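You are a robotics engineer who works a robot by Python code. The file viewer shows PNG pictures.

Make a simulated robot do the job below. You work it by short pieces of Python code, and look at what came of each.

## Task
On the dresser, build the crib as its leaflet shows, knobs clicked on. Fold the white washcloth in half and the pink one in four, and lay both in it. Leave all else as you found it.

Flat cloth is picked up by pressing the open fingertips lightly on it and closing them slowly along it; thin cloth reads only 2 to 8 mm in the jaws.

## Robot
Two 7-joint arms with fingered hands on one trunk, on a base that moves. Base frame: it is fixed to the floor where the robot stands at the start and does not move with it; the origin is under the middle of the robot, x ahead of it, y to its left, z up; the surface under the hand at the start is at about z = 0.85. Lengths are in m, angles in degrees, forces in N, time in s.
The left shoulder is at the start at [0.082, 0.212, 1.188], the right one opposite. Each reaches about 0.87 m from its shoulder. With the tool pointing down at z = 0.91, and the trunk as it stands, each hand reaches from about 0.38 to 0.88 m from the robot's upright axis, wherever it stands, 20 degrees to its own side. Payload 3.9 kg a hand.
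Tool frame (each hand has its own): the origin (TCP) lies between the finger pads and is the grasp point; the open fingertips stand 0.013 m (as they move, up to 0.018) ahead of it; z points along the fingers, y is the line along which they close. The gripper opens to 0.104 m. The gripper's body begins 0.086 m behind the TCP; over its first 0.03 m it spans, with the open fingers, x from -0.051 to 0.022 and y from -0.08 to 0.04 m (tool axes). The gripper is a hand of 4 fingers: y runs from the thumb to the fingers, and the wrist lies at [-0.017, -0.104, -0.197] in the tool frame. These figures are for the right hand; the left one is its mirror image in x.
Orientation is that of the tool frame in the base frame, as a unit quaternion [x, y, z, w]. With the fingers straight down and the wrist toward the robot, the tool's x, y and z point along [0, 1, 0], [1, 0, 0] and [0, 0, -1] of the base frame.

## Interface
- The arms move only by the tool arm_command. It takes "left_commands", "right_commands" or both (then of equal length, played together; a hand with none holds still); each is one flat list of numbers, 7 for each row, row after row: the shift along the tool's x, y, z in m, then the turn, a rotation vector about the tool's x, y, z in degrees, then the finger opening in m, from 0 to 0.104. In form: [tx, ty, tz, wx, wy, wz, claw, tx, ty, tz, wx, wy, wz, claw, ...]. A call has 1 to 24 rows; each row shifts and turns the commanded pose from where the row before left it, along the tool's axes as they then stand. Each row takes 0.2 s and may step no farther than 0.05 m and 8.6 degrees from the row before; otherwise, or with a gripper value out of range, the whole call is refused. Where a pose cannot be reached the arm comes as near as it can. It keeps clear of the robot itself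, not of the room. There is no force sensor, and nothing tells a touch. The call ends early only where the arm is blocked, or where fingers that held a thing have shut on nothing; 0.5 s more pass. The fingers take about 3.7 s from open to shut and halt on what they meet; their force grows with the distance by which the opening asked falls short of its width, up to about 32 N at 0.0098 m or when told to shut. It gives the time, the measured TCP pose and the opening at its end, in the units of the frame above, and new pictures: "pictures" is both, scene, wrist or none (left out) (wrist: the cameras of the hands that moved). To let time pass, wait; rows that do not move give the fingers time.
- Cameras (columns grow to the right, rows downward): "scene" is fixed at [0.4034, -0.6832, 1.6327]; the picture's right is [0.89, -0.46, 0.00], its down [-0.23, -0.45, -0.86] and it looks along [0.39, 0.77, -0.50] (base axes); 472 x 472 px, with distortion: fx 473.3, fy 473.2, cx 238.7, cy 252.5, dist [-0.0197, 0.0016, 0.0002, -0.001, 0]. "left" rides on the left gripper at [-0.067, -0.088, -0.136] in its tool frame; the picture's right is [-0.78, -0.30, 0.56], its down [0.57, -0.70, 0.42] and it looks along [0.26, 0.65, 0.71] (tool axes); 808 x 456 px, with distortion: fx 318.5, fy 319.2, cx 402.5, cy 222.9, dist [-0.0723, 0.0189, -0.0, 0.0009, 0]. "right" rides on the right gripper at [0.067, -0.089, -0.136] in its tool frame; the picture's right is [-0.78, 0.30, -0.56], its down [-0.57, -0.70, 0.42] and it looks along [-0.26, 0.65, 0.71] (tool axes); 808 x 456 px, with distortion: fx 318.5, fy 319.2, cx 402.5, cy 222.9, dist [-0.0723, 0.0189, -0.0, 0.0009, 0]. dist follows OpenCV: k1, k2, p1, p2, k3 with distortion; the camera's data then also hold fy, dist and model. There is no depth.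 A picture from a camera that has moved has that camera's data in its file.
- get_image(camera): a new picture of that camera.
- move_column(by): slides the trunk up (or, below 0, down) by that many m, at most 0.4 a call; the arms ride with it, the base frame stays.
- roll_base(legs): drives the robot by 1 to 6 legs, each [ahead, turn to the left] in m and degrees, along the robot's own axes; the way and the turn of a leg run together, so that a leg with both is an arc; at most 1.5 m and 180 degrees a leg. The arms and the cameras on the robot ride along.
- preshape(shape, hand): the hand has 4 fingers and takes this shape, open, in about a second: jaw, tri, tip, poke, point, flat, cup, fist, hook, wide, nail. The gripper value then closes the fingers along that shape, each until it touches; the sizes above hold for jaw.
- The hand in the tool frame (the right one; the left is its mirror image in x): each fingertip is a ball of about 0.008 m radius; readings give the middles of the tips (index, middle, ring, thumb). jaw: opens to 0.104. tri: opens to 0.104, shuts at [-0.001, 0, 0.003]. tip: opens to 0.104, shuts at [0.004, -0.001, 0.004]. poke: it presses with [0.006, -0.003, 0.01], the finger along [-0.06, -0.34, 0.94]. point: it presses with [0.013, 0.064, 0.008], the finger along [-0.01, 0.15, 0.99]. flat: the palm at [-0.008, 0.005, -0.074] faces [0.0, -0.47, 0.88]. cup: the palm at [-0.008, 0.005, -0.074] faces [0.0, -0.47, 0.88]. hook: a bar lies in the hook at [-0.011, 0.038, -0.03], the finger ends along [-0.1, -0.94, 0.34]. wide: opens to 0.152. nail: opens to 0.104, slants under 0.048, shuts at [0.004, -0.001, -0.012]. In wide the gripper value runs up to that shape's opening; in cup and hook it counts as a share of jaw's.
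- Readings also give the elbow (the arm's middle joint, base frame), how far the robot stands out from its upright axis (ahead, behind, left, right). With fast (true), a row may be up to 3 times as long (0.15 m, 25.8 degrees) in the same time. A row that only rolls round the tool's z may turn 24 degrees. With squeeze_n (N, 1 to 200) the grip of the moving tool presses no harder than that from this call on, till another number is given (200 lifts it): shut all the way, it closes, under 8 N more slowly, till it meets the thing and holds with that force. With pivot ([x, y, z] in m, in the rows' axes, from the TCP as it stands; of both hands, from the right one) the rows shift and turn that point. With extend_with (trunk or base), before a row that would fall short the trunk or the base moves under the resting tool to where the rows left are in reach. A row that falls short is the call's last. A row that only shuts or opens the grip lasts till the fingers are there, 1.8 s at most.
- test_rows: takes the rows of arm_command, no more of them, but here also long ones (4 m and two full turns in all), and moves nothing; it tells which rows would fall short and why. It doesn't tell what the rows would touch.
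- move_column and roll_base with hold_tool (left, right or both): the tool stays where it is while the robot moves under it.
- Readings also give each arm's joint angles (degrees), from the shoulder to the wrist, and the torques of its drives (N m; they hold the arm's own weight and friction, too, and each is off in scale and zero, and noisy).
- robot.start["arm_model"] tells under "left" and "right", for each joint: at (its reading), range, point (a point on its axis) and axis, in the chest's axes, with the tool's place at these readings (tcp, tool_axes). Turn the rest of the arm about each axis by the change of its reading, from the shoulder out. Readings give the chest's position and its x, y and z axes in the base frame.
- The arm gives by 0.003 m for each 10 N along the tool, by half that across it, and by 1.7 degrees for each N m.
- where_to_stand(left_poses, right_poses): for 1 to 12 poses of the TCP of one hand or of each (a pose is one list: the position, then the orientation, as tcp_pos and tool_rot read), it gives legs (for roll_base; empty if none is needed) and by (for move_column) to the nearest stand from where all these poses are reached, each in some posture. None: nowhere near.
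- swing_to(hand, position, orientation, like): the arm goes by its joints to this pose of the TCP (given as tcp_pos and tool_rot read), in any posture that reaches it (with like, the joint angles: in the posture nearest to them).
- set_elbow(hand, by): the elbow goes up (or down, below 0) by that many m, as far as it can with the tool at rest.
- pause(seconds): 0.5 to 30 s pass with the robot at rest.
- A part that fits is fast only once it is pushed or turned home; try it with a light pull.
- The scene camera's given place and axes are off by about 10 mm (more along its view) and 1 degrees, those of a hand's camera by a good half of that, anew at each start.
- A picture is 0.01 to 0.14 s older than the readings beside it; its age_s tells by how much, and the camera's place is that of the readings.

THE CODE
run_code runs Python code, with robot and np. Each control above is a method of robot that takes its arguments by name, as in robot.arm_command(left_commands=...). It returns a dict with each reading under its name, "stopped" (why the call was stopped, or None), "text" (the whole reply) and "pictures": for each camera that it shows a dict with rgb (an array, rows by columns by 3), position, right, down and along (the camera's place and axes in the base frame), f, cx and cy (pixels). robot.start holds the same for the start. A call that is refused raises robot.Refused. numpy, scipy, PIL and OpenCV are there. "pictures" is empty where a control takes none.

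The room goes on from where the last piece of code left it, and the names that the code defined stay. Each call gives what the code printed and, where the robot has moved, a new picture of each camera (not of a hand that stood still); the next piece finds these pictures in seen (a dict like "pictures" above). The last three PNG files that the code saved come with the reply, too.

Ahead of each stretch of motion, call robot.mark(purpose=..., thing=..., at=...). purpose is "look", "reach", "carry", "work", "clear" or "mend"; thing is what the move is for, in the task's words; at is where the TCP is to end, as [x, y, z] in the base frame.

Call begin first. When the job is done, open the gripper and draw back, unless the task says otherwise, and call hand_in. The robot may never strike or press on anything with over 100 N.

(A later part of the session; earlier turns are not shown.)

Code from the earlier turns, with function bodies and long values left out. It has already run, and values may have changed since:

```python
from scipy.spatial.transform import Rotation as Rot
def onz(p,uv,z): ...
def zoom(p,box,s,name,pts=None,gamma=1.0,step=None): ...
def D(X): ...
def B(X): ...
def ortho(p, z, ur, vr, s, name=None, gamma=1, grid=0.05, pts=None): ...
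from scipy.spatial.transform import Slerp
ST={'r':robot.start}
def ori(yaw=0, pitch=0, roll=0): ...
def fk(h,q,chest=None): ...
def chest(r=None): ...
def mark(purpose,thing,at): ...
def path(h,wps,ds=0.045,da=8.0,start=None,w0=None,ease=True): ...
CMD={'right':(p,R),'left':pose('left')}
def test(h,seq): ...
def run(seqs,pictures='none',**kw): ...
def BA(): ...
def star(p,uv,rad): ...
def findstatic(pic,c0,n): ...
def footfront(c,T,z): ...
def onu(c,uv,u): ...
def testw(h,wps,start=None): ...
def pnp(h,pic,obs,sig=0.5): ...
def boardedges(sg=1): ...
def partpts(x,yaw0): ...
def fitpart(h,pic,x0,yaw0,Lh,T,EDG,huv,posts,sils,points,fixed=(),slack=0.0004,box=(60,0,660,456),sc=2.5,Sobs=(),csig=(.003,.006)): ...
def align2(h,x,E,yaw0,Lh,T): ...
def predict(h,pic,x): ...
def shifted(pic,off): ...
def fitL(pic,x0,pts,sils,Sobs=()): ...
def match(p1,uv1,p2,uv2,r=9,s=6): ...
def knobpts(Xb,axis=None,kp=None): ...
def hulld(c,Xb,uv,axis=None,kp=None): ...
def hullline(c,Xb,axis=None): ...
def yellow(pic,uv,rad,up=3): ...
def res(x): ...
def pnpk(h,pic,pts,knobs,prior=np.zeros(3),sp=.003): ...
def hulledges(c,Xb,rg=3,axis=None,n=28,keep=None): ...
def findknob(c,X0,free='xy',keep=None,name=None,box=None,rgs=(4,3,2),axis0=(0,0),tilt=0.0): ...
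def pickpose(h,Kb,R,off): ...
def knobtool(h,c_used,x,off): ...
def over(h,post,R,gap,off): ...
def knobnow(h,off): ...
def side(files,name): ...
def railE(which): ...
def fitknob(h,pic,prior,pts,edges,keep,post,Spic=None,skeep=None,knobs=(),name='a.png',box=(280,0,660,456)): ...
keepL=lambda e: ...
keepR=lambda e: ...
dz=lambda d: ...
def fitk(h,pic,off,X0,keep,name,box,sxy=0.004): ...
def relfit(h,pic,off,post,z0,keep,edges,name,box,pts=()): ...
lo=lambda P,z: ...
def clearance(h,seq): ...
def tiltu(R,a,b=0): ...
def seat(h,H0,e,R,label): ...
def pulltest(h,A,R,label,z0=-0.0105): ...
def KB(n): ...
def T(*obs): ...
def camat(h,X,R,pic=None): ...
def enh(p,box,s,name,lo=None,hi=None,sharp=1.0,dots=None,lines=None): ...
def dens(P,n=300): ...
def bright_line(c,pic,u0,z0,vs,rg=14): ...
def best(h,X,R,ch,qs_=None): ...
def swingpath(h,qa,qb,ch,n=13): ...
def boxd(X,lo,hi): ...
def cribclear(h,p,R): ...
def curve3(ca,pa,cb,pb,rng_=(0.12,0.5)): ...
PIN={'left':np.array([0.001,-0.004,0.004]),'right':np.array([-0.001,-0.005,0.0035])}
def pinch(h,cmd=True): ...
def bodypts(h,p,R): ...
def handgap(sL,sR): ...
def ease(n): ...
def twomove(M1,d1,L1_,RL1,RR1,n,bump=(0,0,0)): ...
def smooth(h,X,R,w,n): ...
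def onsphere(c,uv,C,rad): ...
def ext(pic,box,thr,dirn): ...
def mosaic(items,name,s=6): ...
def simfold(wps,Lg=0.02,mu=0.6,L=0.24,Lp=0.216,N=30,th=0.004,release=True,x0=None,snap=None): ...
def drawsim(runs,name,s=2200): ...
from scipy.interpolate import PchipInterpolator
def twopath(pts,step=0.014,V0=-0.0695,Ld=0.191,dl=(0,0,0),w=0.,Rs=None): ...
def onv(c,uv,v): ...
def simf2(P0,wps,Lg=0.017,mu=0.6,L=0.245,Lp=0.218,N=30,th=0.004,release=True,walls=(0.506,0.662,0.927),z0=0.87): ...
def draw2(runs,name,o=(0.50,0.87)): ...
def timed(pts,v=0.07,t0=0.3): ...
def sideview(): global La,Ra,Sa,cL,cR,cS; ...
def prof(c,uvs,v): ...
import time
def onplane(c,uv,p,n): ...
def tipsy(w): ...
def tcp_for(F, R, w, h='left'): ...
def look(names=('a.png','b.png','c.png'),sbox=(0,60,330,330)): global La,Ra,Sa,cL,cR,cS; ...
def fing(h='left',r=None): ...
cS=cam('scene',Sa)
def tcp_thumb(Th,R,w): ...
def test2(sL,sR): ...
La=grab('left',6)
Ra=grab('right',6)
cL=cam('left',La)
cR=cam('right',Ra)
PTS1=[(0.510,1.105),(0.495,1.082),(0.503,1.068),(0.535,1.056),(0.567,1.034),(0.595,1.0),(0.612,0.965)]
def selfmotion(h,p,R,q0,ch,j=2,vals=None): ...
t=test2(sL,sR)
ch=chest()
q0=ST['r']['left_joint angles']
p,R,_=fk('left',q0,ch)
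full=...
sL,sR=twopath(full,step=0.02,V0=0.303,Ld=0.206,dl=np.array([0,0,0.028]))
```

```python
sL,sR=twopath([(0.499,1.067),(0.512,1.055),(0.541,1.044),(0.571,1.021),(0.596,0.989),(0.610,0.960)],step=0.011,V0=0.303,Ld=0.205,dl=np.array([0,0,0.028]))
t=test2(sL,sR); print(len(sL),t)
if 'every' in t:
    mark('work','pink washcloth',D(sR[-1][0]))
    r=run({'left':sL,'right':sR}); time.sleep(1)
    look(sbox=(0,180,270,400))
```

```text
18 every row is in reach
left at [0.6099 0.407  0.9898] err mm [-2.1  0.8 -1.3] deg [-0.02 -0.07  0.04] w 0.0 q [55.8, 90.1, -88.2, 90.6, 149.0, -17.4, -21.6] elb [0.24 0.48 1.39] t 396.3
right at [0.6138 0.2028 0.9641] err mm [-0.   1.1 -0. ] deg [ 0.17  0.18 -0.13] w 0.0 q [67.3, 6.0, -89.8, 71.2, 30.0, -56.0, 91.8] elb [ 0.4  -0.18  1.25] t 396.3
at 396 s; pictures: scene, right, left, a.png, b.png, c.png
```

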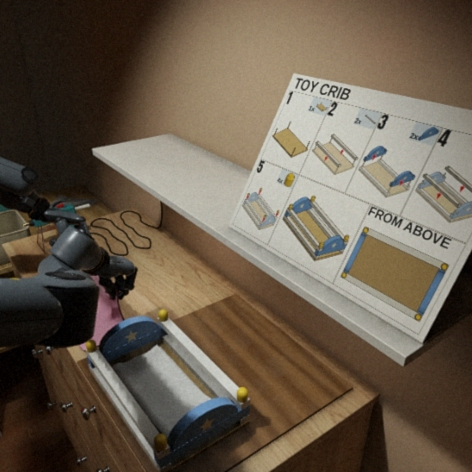

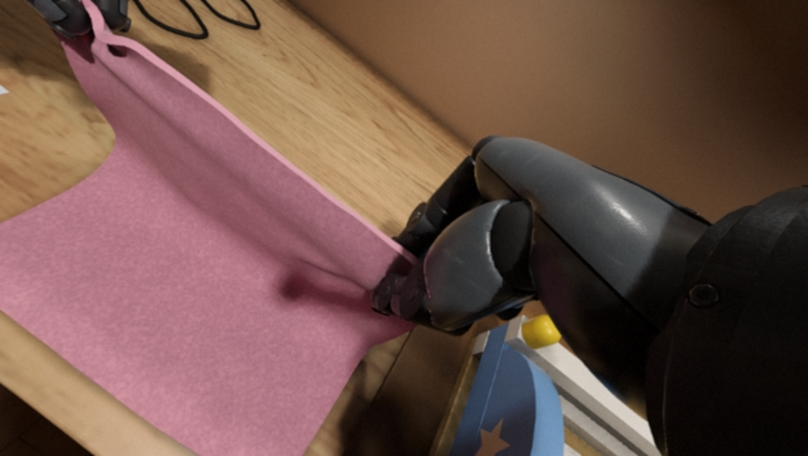

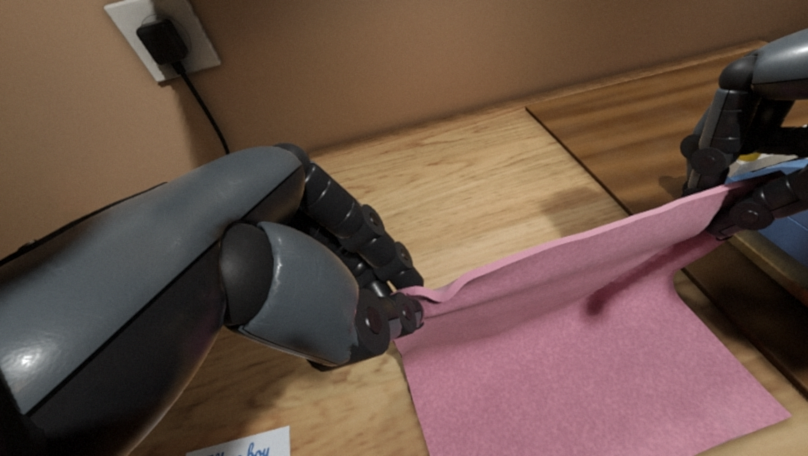

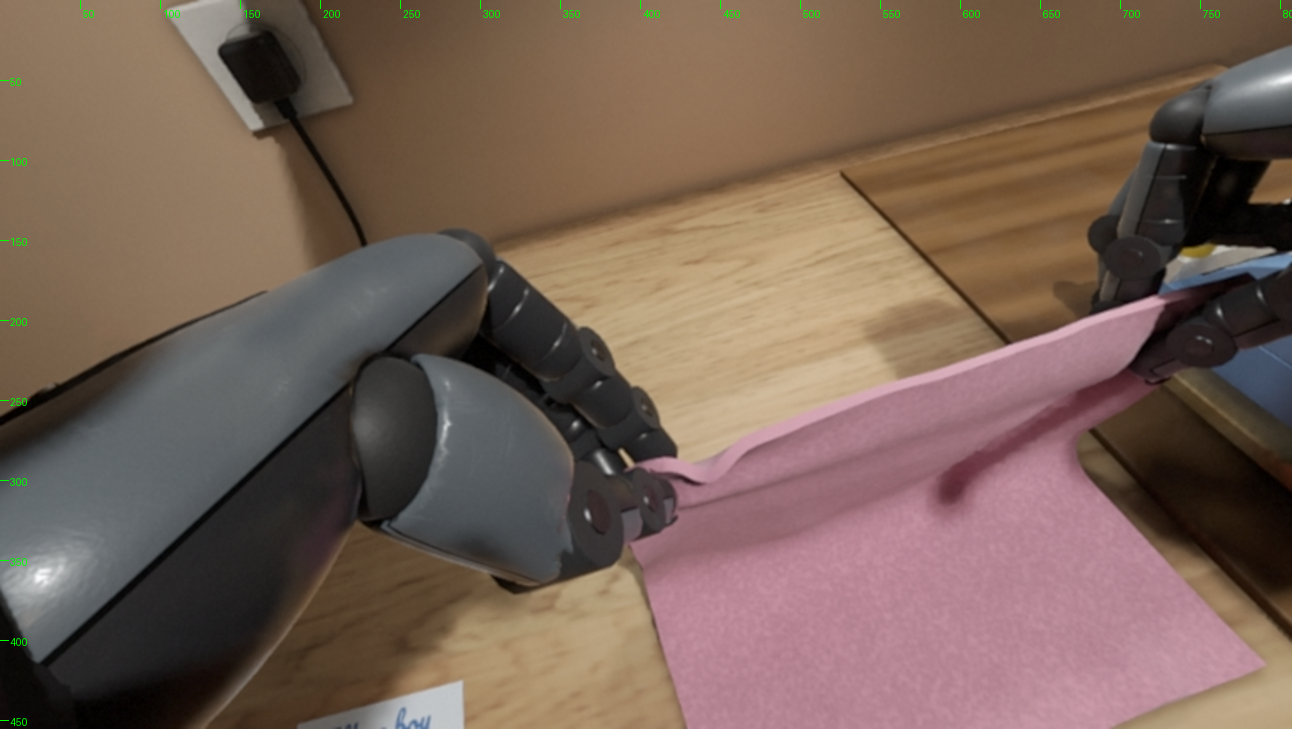

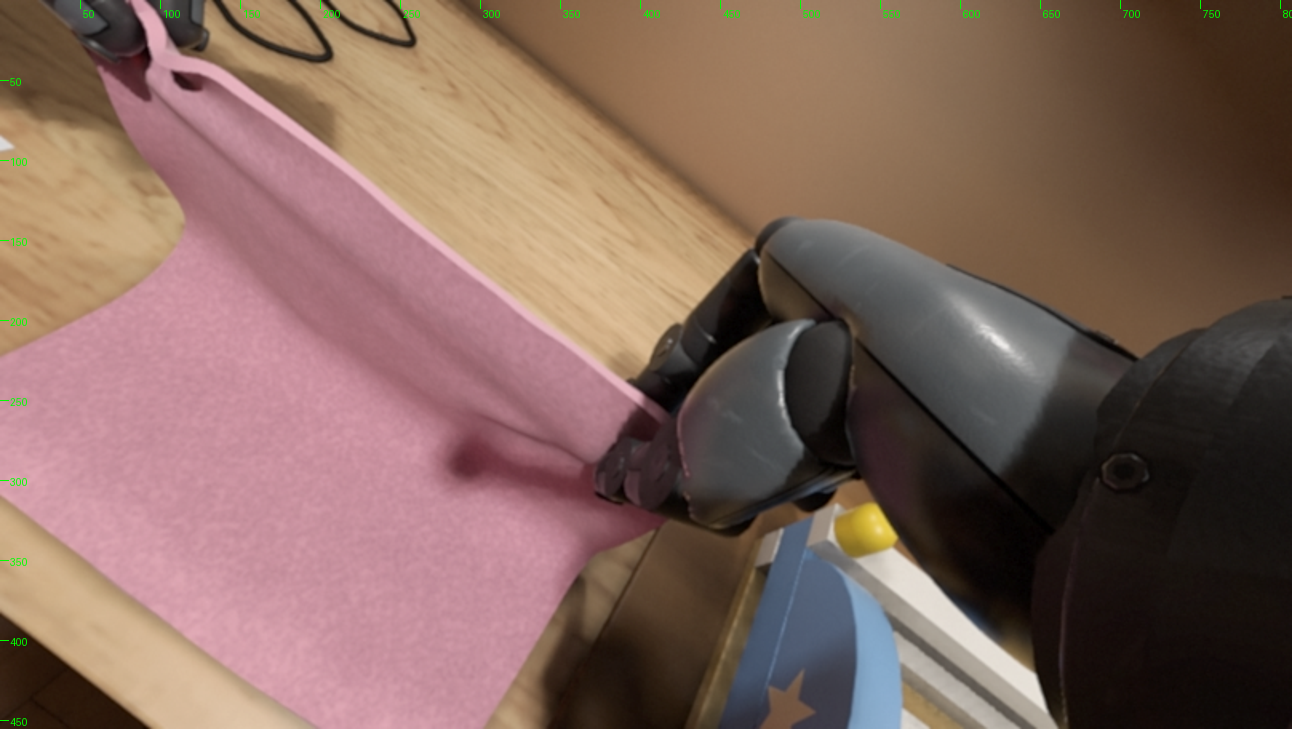

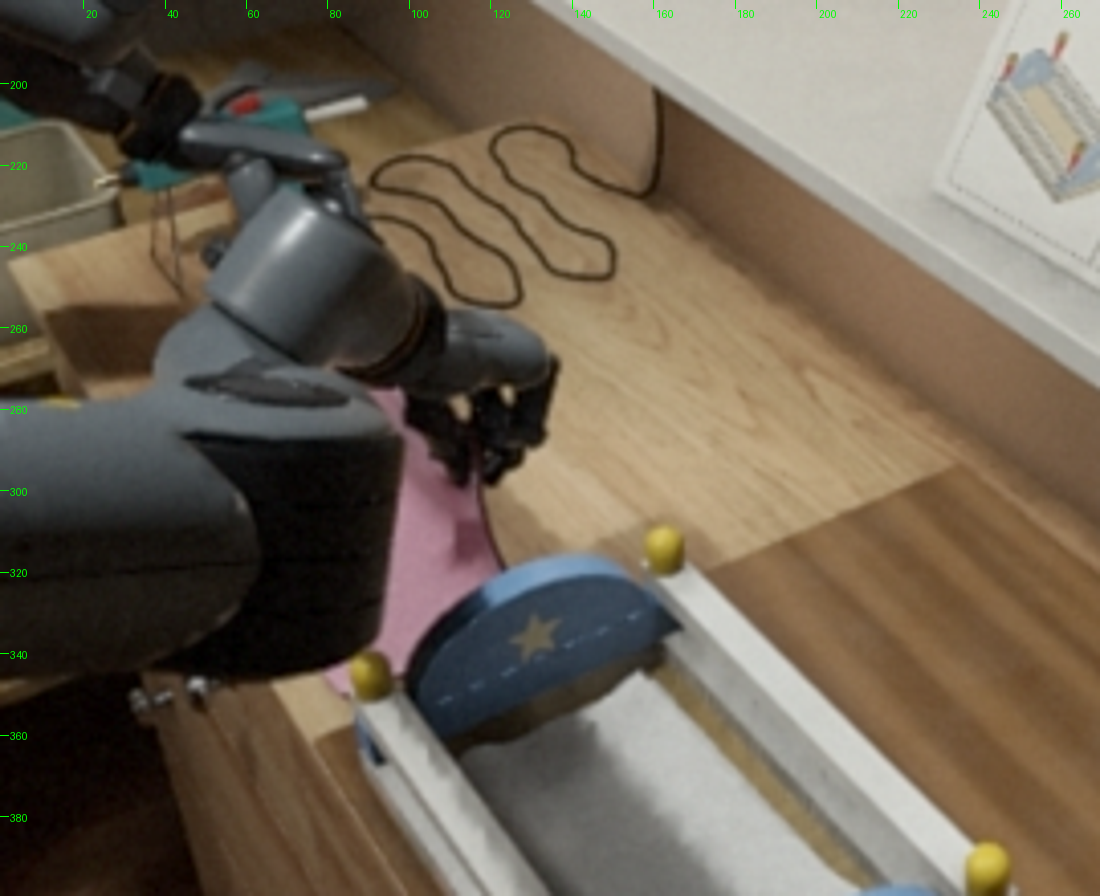

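```python
z0=0.8545
for c,uvs in ((cL,[(790,414),(740,436),(697,454),(740,362),(685,297),(428,452),(415,400)]),(cR,[(1,311),(100,384),(196,454),(1,221),(60,196),(303,454),(345,390)])):
    print([D(onz(c,np.array(uv,float),z0))[:2].round(4).tolist() for uv in uvs])
T((cL,(790,414)),(cS,(84,350)))
ortho(cR,z0,(0.45,0.68),(0.13,0.47),3000,'a.png',gamma=.8);ortho(cL,z0,(0.45,0.68),(0.13,0.47),3000,'b.png',gamma=.8);
prof(cL,[(725,235),(700,255),(675,272),(673,287),(685,297),(740,362),(790,414)],0.172)
prof(cR,[(63,45),(80,90),(105,122),(116,138),(105,160),(75,188),(1,221)],0.415)
```

```text
[[0.5033, 0.1648], [0.5012, 0.2066], [0.5003, 0.2412], [0.5396, 0.165], [0.5977, 0.1614], [0.5523, 0.418], [0.589, 0.4177]]
[[0.4971, 0.37], [0.4989, 0.2992], [0.5011, 0.2294], [0.5291, 0.4235], [0.561, 0.4223], [0.5334, 0.1749], [0.5811, 0.1735]]
[0.5035 0.1701 0.8606] [[0.5, 0.7], [0.2, -0.1]]
[[0.607, 0.938], [0.609, 0.91], [0.614, 0.878], [0.607, 0.864], [0.595, 0.867], [0.539, 0.863], [0.504, 0.863]] len 0.179
[[0.595, 0.967], [0.594, 0.939], [0.601, 0.911], [0.604, 0.894], [0.593, 0.878], [0.569, 0.865], [0.529, 0.865]] len 0.161
at 396 s; pictures: a.png, b.png
```

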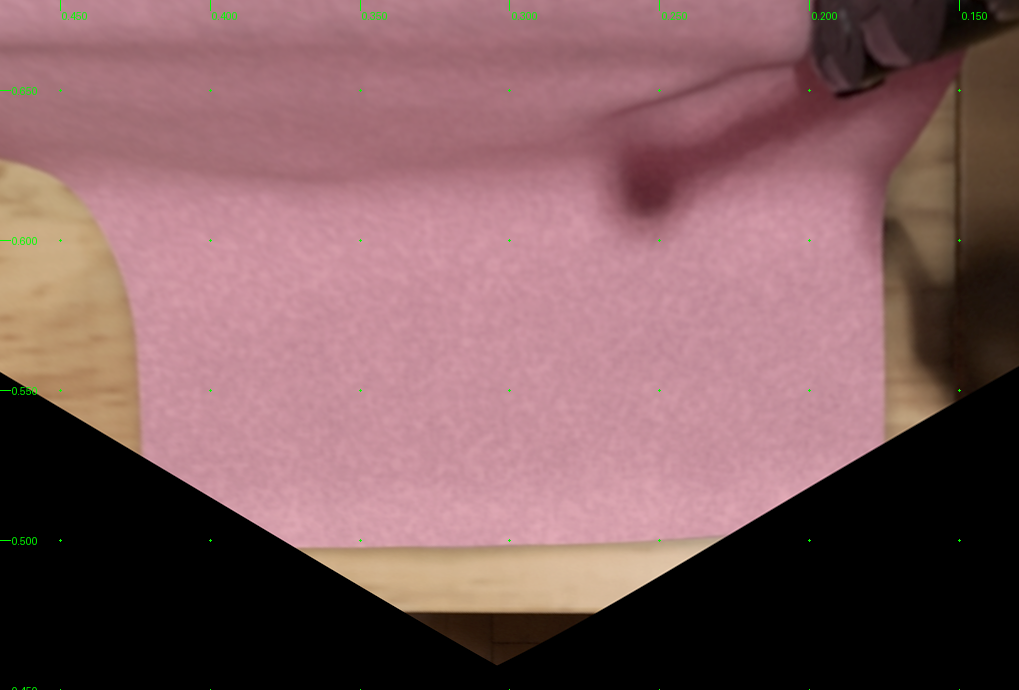

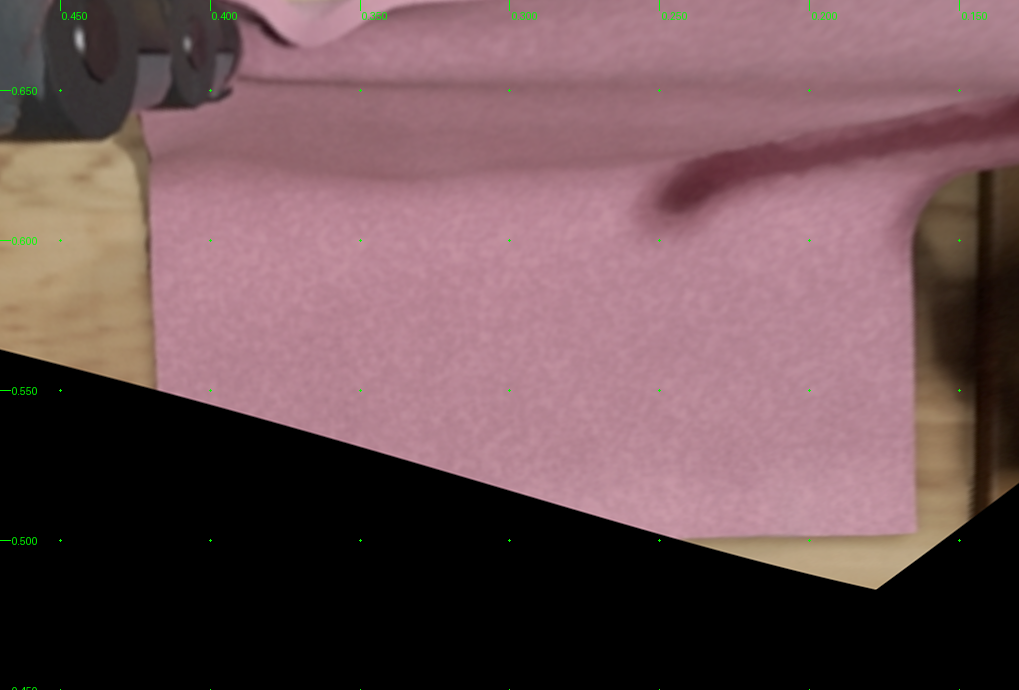

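```python
def twocurve(PLs,PRs,RL1,RR1,n,r0=0.0,w=0.):
    out=[]; t=np.linspace(0,1,n+1)[1:]; k=t-np.sin(2*np.pi*t)/(2*np.pi)*0.5
    Pm=(np.r_[[pinch('left')],PLs]+np.r_[[pinch('right')],PRs])/2; s=np.r_[0,np.cumsum(np.linalg.norm(np.diff(Pm,axis=0),axis=1))]; s/=s[-1]
    for h,P,R1 in (('left',PLs,RL1),('right',PRs,RR1)):
        f=PchipInterpolator(s,np.r_[[pinch(h)],P]); sl=Slerp([0,1],Rot.concatenate([CMD[h][1],R1])); seq=[]
        for kk in k:
            kk=min(kk,1); R=sl(np.clip((kk-r0)/(1-r0),0,1)); seq.append((B(f(kk))-R.apply(PIN[h]),R,w))
        out.append(seq)
    return out
PR=np.array([(0.603,0.2005,0.935),(0.583,0.2005,0.908),(0.560,0.2005,0.888),(0.542,0.2005,0.877)])
PL=np.array([(0.600,0.405,0.961),(0.574,0.4045,0.929),(0.541,0.4045,0.901),(0.515,0.4045,0.886)])
RL2=tiltu(CMD['left'][1],20); RR2=tiltu(CMD['right'][1],20); print(D(RR2.apply([0,0,1])).round(2),np.linalg.norm(PL-PR,axis=1))
sL,sR=twocurve(PL,PR,RL2,RR2,12,r0=0.2)
t=test2(sL,sR); print(t,min(cribclear('right',p,R) for p,R,w in sR),handgap(sL,sR))
p,R,w=sL[-1]; print(D(R.apply(np.array([[0.03,-0.008,-0.054],[0.051,0.04,-0.06],[0.03,-0.06,-0.09],[0,-0.045,-0.04],[0.017,-0.104,-0.197]]))+p).round(3))
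```

```text
[ 0.31  0.14 -0.94] [0.20616801 0.20527542 0.20529491 0.20597573]
every row is in reach 0.0 0.121
[[0.494 0.456 0.918]
 [0.54  0.48  0.929]
 [0.434 0.471 0.929]
 [0.461 0.422 0.907]
 [0.356 0.507 1.008]]
at 396 s; pictures: scene
```

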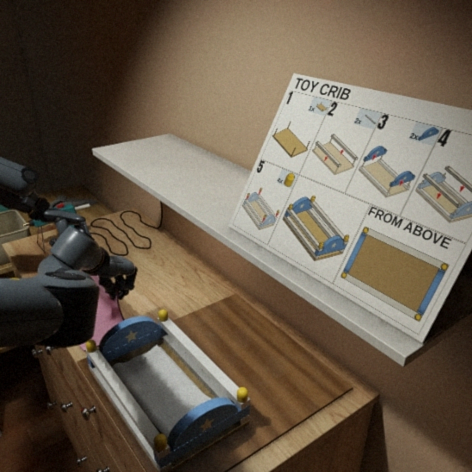

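```python
PTSR=np.array([[-0.03,-0.008,-0.054],[-0.051,0.05,-0.06],[-0.051,0.0,-0.04],[-0.051,-0.05,-0.1],[-0.05,-0.08,-0.13],[-0.017,-0.104,-0.197]]); rad=np.array([0.01,0,0,0,0.0,0.06])
cc=min((boxd(D(R.apply(PTSR)+p),[0.487,-0.236,0.85],[0.692,0.098,0.965])-rad).min() for p,R,w in sR); print(cc)
if cc>0.015:
    mark('work','pink washcloth',D(sR[-1][0]))
    r=run({'left':sL,'right':sR}); time.sleep(1)
    look(sbox=(0,180,270,400))
```

```text
0.030346934627999506
left at [0.5137 0.4056 0.8888] err mm [-2.1  0.4 -0.8] deg [ 0.04 -0.01 -0.17] w 0.0 q [-19.0, 61.4, -8.2, 89.8, 141.9, -21.9, -61.3] elb [0.08 0.46 1.22] t 399.3
right at [0.5438 0.2025 0.883 ] err mm [-0.3  0.7  0.8] deg [-0.16  0.28 -0.24] w 0.0 q [54.3, 0.4, -104.9, 67.2, -7.4, -63.0, 116.4] elb [ 0.36 -0.17  1.18] t 399.3
at 399 s; pictures: scene, right, left, a.png, b.png, c.png
```

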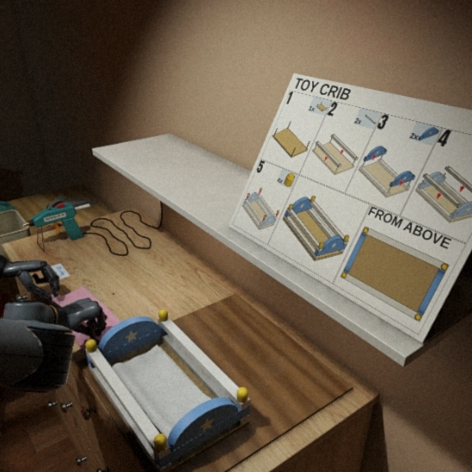

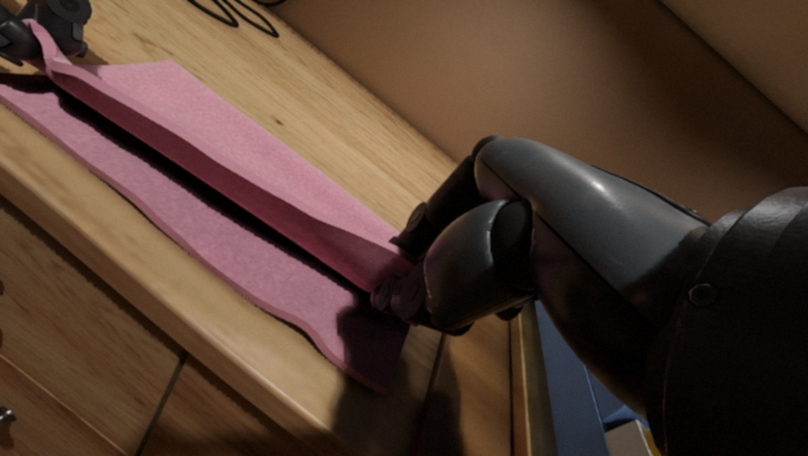

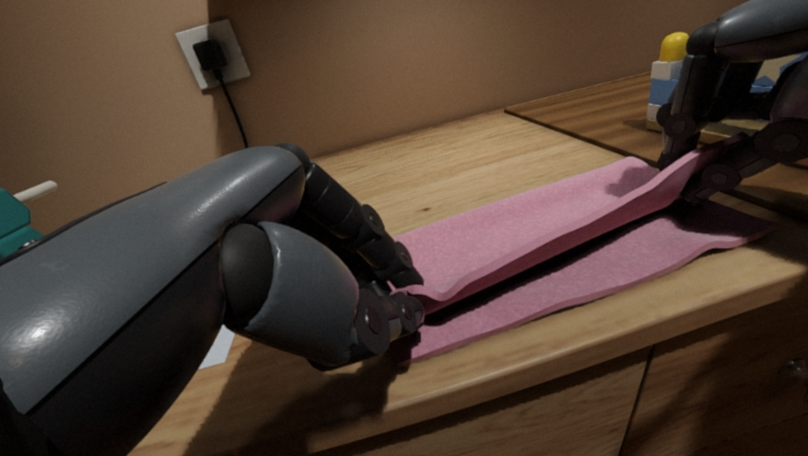

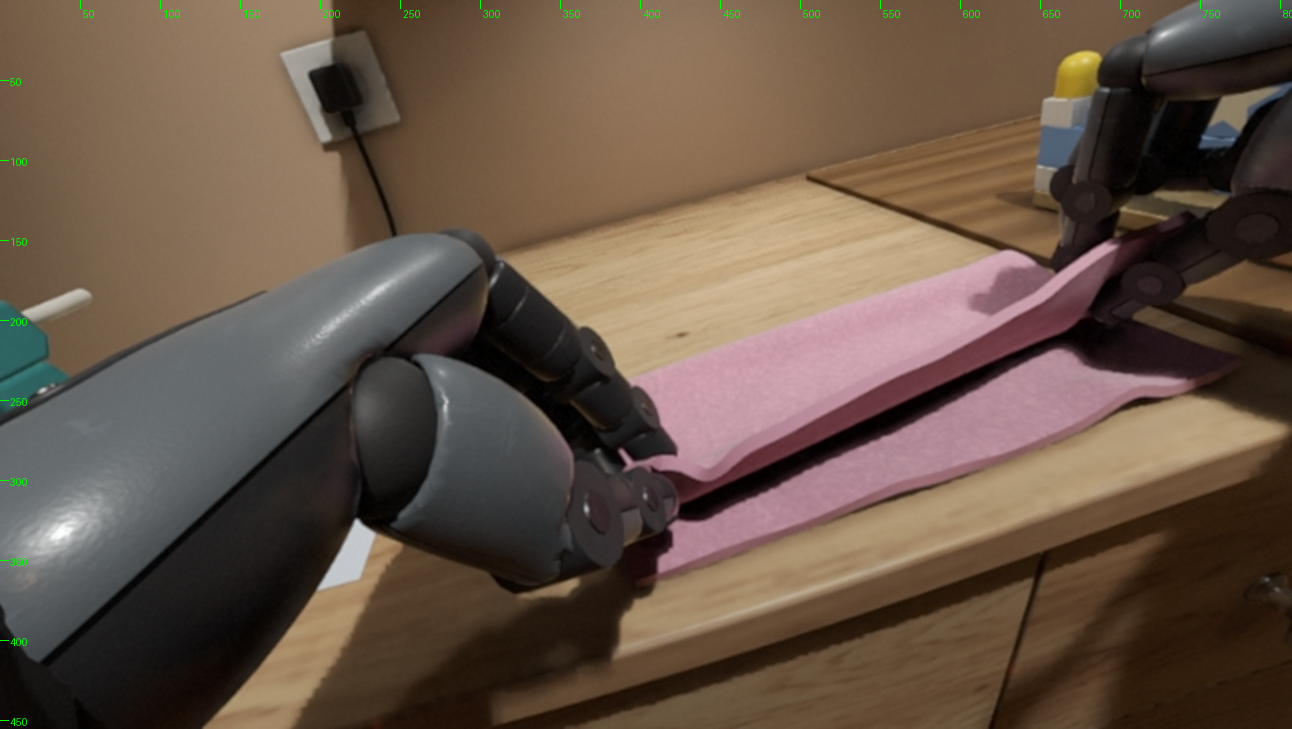

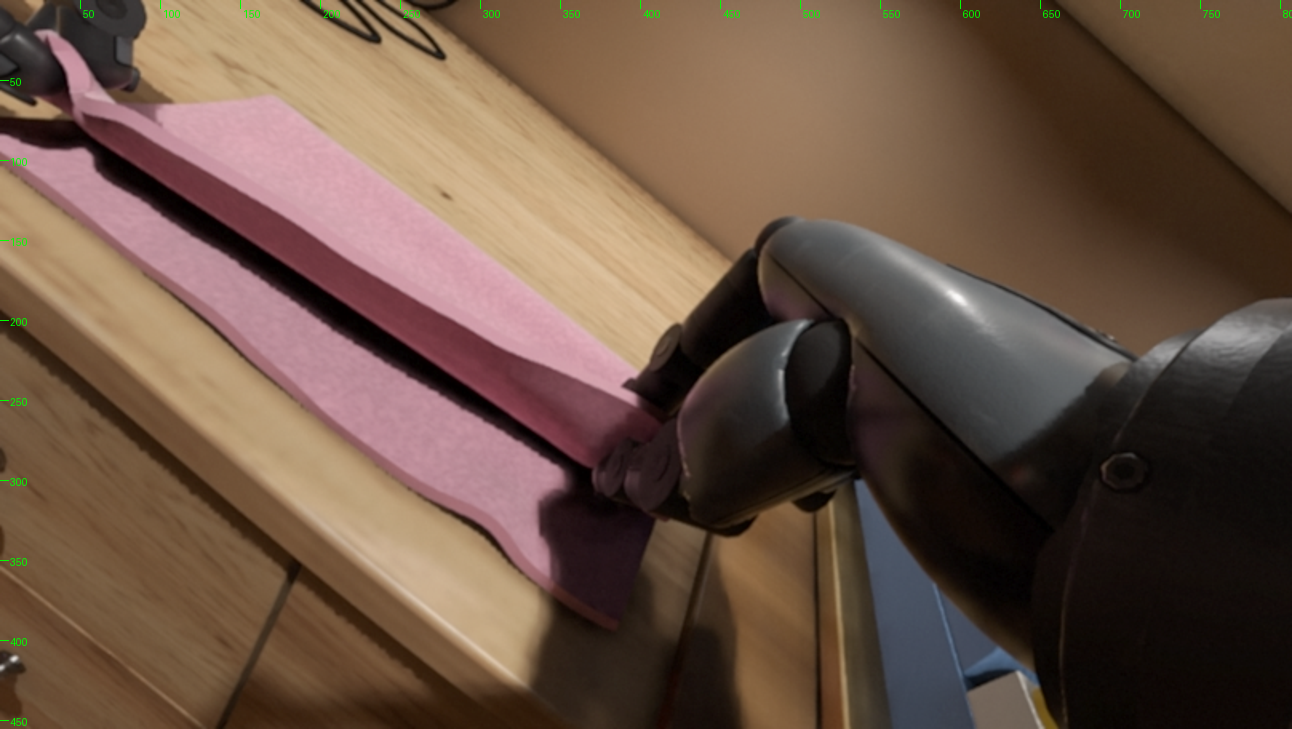

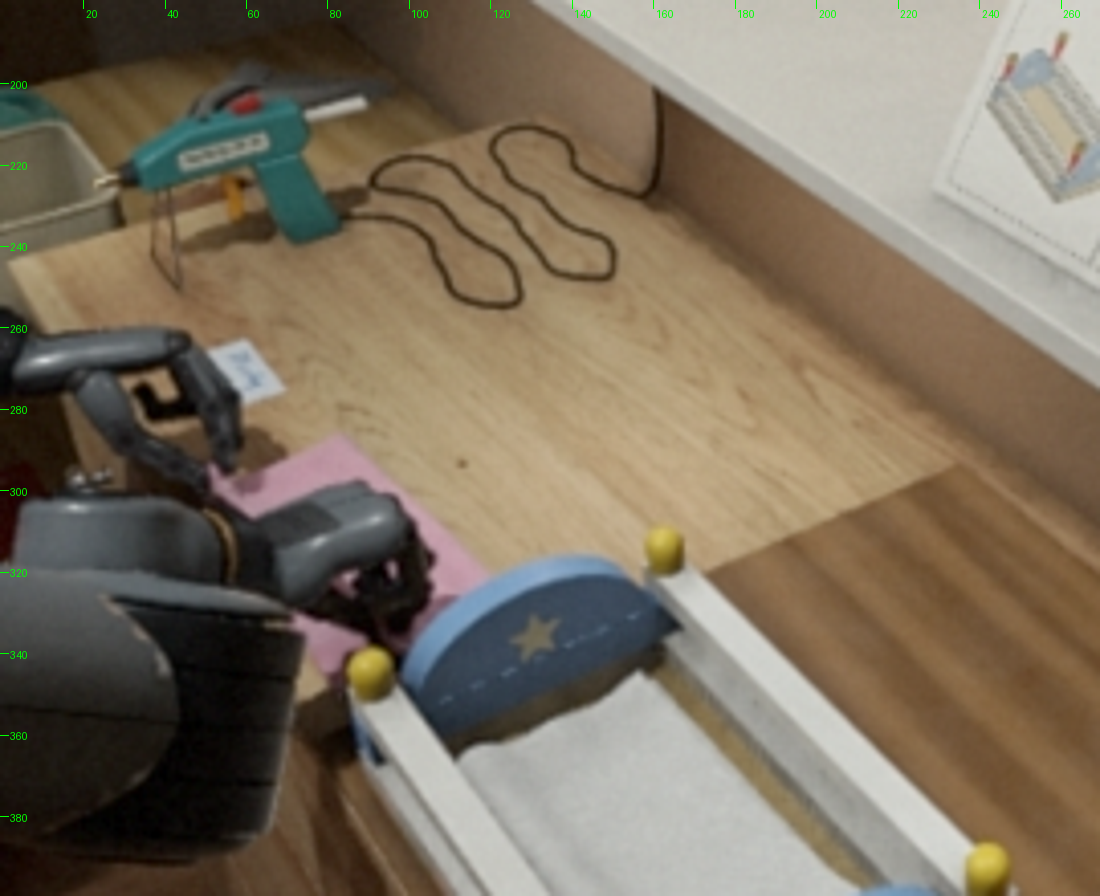

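```python
print('bottom R',[D(onz(cR,np.array(uv,float),0.8555))[:2].round(4).tolist() for uv in [(1,95),(100,175),(200,262),(290,320),(385,388)]])
print('bottom L',[D(onz(cL,np.array(uv,float),0.862))[:2].round(4).tolist() for uv in [(400,362),(500,328),(600,290),(700,248),(775,223)]])
T((cL,(775,223)),(cR,(385,388))); T((cL,(631,157)),(cS,(123,326)));T((cR,(172,61)),(cS,(83,286)))
print('fold',[D(onz(cR,np.array(uv,float),0.868))[:2].round(4).tolist() for uv in [(172,61),(280,140),(390,228)]])
Ht=curve3(cR,[(33,22),(52,62),(100,85),(160,118),(220,152),(300,210),(350,230),(400,252)],cL,[(405,290),(425,292),(442,298),(470,278),(530,250),(600,215),(650,188),(680,163),(700,152)],rng_=(0.1,0.35))
zoom(La,(560,100,808,300),4.4,'a.png',gamma=.6); zoom(Ra,(0,0,260,200),4.4,'b.png',gamma=.6)
```

```text
bottom R [[0.4976, 0.4053], [0.4982, 0.3457], [0.4972, 0.2822], [0.5038, 0.2334], [0.5067, 0.1761]]
bottom L [[0.4953, 0.4133], [0.4968, 0.3586], [0.4998, 0.2977], [0.5051, 0.2256], [0.5051, 0.1711]]
[0.4996 0.1801 0.8666] [[1.6, 1.7], [1.4, -2.5]]
[0.6104 0.1788 0.8761] [[0.1, 0.1], [0.0, -0.1]]
[0.5998 0.4255 0.8661] [[0.1, 0.5], [-0.0, -0.1]]
fold [[0.5972, 0.423], [0.608, 0.3276], [0.6102, 0.2229]]
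(33, 22) [0.5041 0.397  0.8968] 0.1
(52, 62) [0.5027 0.3844 0.8872] 2.3
(100, 85) [0.525  0.3878 0.8735] 0.1
(160, 118) [0.5102 0.3331 0.8954] 0.1
(220, 152) [0.5103 0.3006 0.9021] 0.2
(300, 210) [0.5338 0.2651 0.8872] 0.1
(350, 230) [0.5294 0.2381 0.9002] 0.1
(400, 252) [0.5381 0.2125 0.9029] 0.1
at 399 s; pictures: a.png, b.png
```

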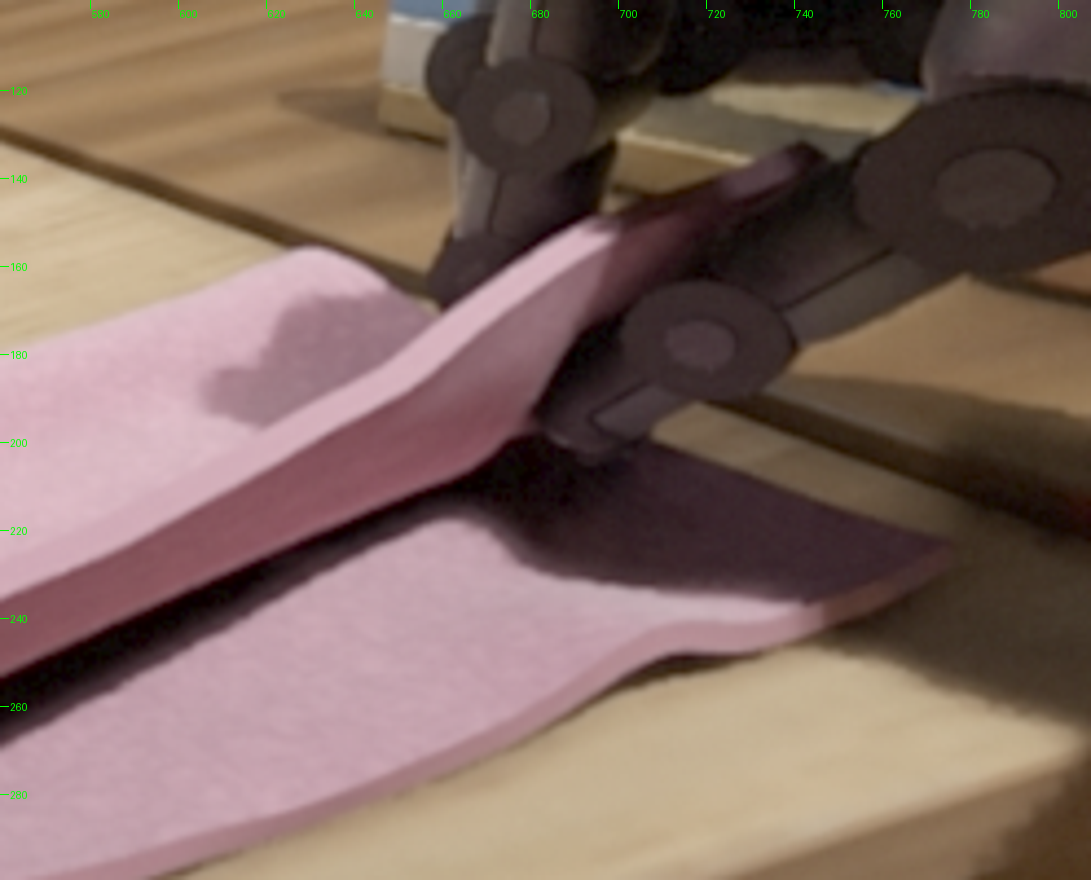

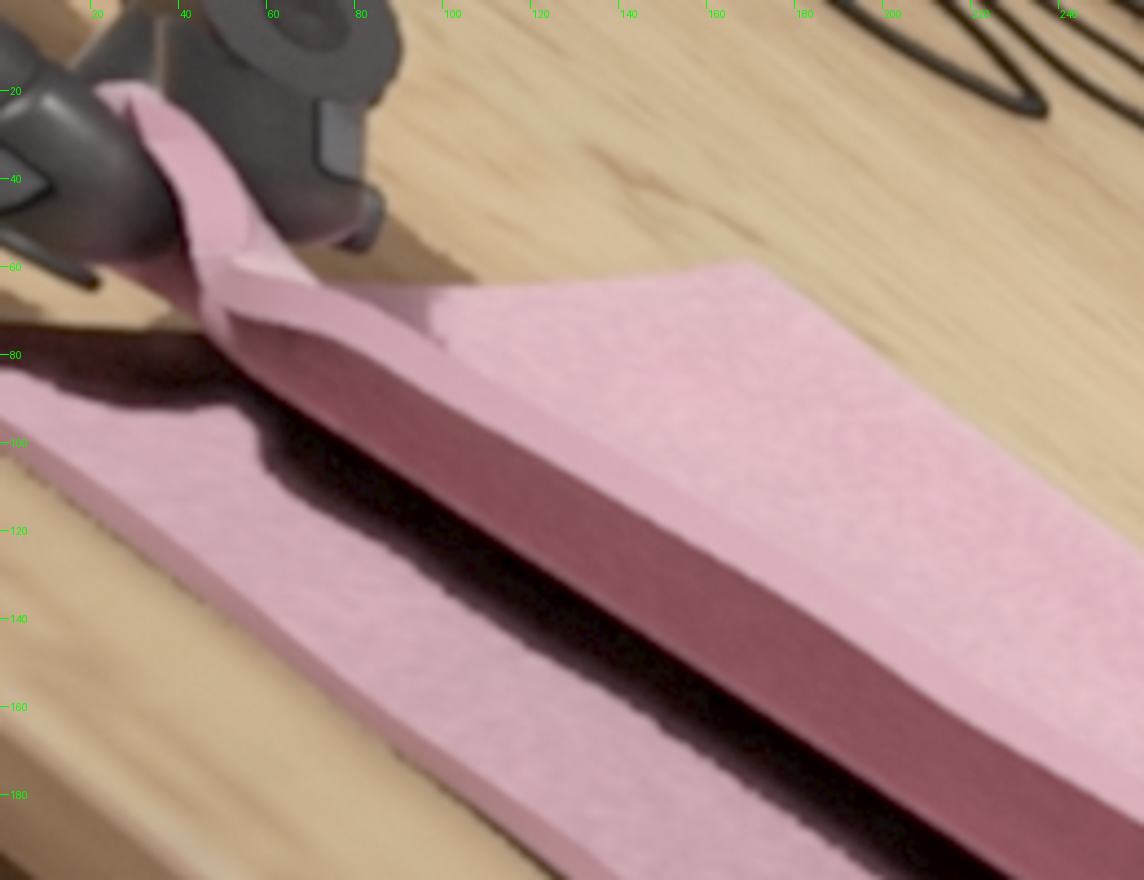

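```python
XL=D(CMD['left'][0]);XR=D(CMD['right'][0]);RL=CMD['left'][1];RR=CMD['right'][1]
RM=ori(-90,1,0)
sL=[(B(XL),RL,0.018)]+path('left',[(XL+[-0.012,0,0.006],RL,0.018),(XL+[-0.028,0.002,0.025],RL,0.02),([0.50,0.395,0.97],ori(-25,10,-15),0.035),([0.555,0.31,0.955],RM,0.055)],ds=0.014,da=7,w0=0.018)
sR=[(B(XR),RR,0.02)]+path('right',[(XR+[-0.016,0,0.004],RR,0.02),(XR+[-0.04,0,0.02],RR,0.022),([0.48,0.185,0.975],tiltu(RR,-8),0.025),([0.455,0.11,1.04],ori(35,10,10),0.03)],ds=0.014,da=7,w0=0.02)
n=max(len(sL),len(sR)); sL+=[sL[-1]]*(n-len(sL)); sR+=[sR[-1]]*(n-len(sR))
cc=min((boxd(D(R.apply(PTSR)+p),[0.487,-0.236,0.85],[0.692,0.098,0.965])-rad).min() for p,R,w in sR)
t=test2(sL[:24],sR[:24]); print(n,t,cc,handgap(sL,sR))
if 'every' in t and cc>0.015:
    mark('clear','pink washcloth',D(sL[-1][0]))
    r=run({'left':sL,'right':sR}); time.sleep(1)
    look(sbox=(0,180,270,400))
```

```text
18 every row is in reach 0.03128991091884888 0.122
left at [0.553  0.3112 0.9542] err mm [-2.   1.2 -0.8] deg [-0.04 -0.02  0.09] w 0.0531 q [21.6, 65.1, -32.1, 91.0, 105.1, -70.8, -79.2] elb [0.23 0.46 1.25] t 404.7
right at [0.4556 0.1098 1.0401] err mm [ 0.6 -0.2  0.1] deg [-0.14  0.08 -0.02] w 0.0282 q [62.1, 40.3, -95.7, 125.3, 6.7, -56.1, 92.6] elb [ 0.39 -0.35  1.27] t 404.7
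at 405 s; pictures: scene, right, left, a.png, b.png, c.png
```

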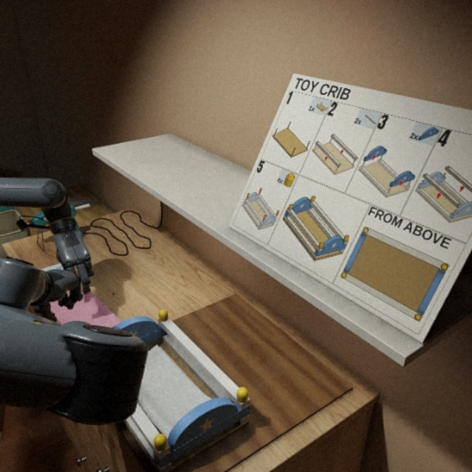

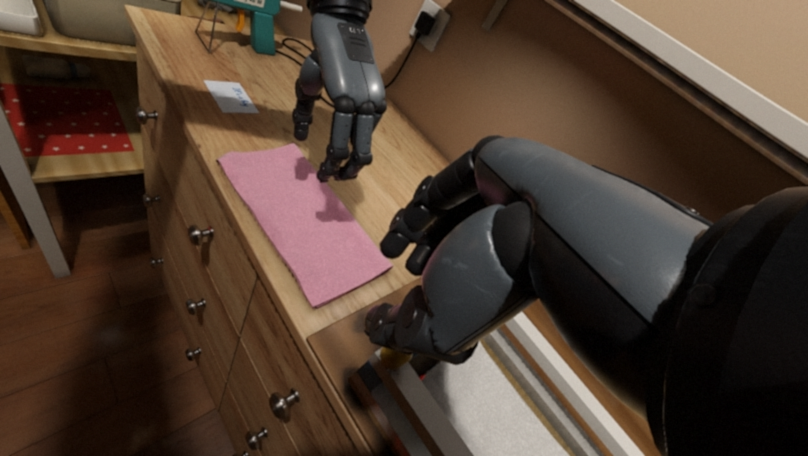

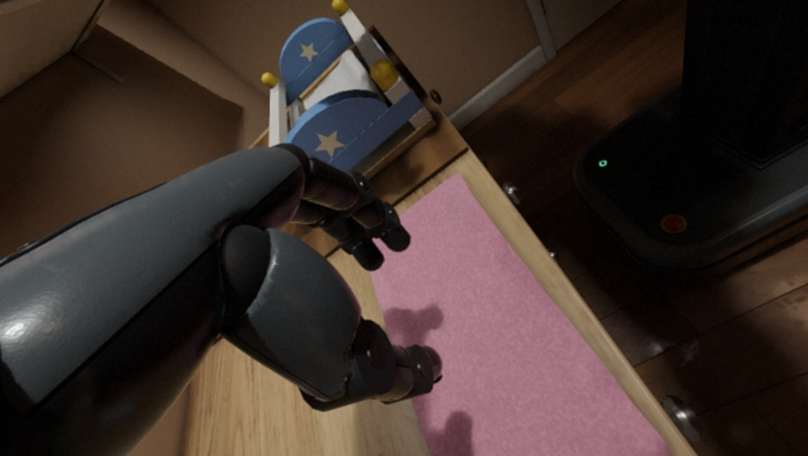

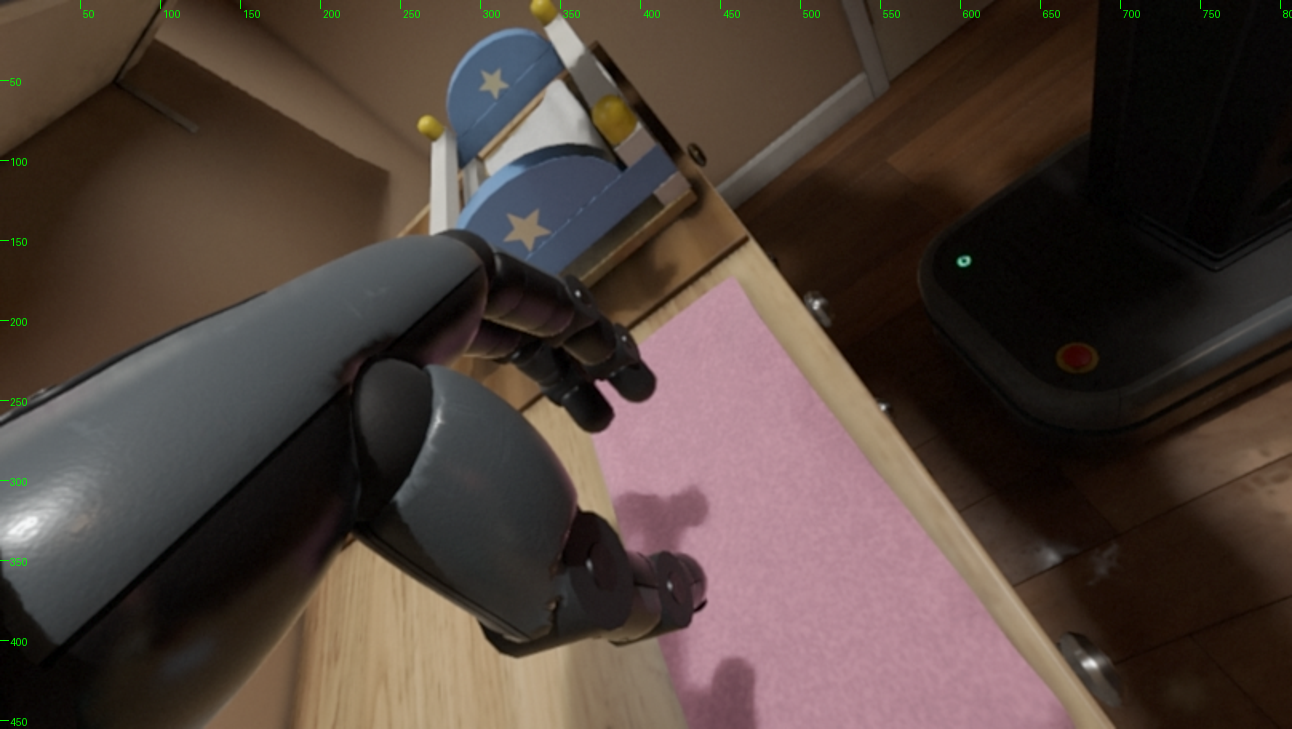

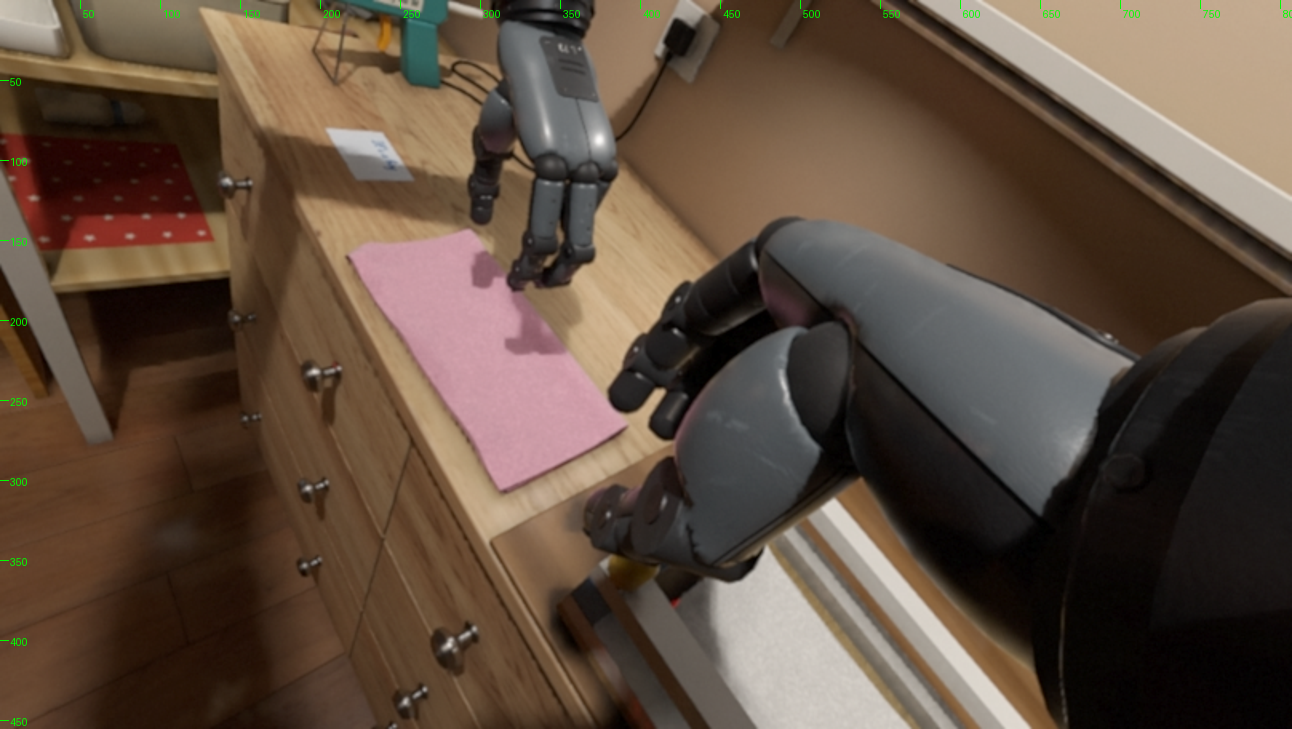

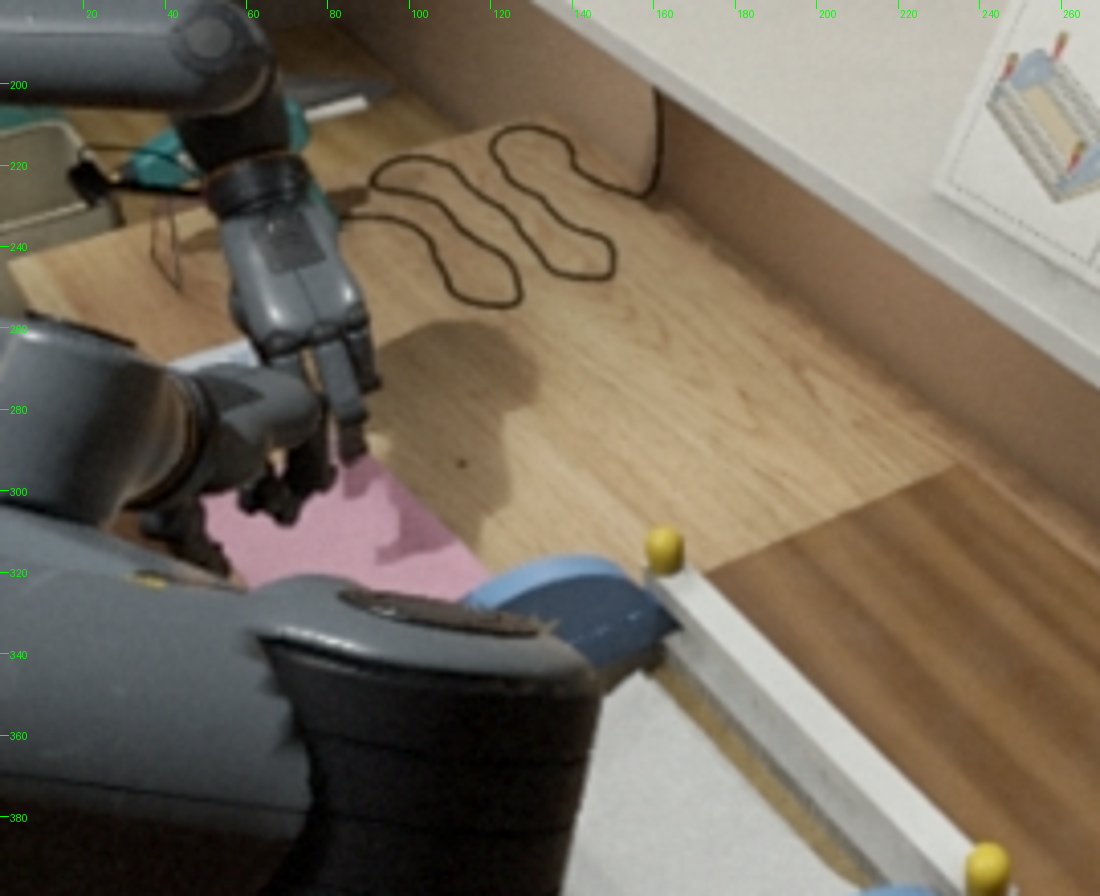

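```python
zoom(Ra,(205,130,405,320),5.5,'a.png',gamma=.7)
ortho(cR,0.860,(0.45,0.66),(0.13,0.47),3000,'b.png',gamma=.8);ortho(cL,0.862,(0.45,0.66),(0.13,0.47),3000,'c.png',gamma=.8);
for uv in [(314,305),(391,267),(294,144),(218,161)]: print(D(onz(cR,np.array(uv,float),0.860)).round(4))
T((cL,(459,173)),(cR,(314,305)))
for uv in [(459,173),(400,211),(467,149),(430,178)]: print([D(onz(cL,np.array(uv,float),z)).round(4) for z in (0.857,0.862)])
for uv in [(308,337),(380,301)]: print(D(onz(cR,np.array(uv,float),0.8567)).round(4))
```

```text
[0.4989 0.1762 0.86  ]
[0.6208 0.1791 0.86  ]
[0.6091 0.4321 0.86  ]
[0.4858 0.4084 0.86  ]
[0.4978 0.1758 0.8613] [[-0.4, 0.1], [-0.4, 0.1]]
[array([0.4977, 0.1719, 0.857 ]), array([0.4974, 0.1768, 0.862 ])]
[array([0.5694, 0.1645, 0.857 ]), array([0.5676, 0.1696, 0.862 ])]
[array([0.4779, 0.1516, 0.857 ]), array([0.478, 0.157, 0.862])]
[array([0.5248, 0.1524, 0.857 ]), array([0.524 , 0.1578, 0.862 ])]
[0.4769 0.1492 0.8567]
[0.5763 0.1466 0.8567]
at 405 s; pictures: a.png, b.png, c.png
```

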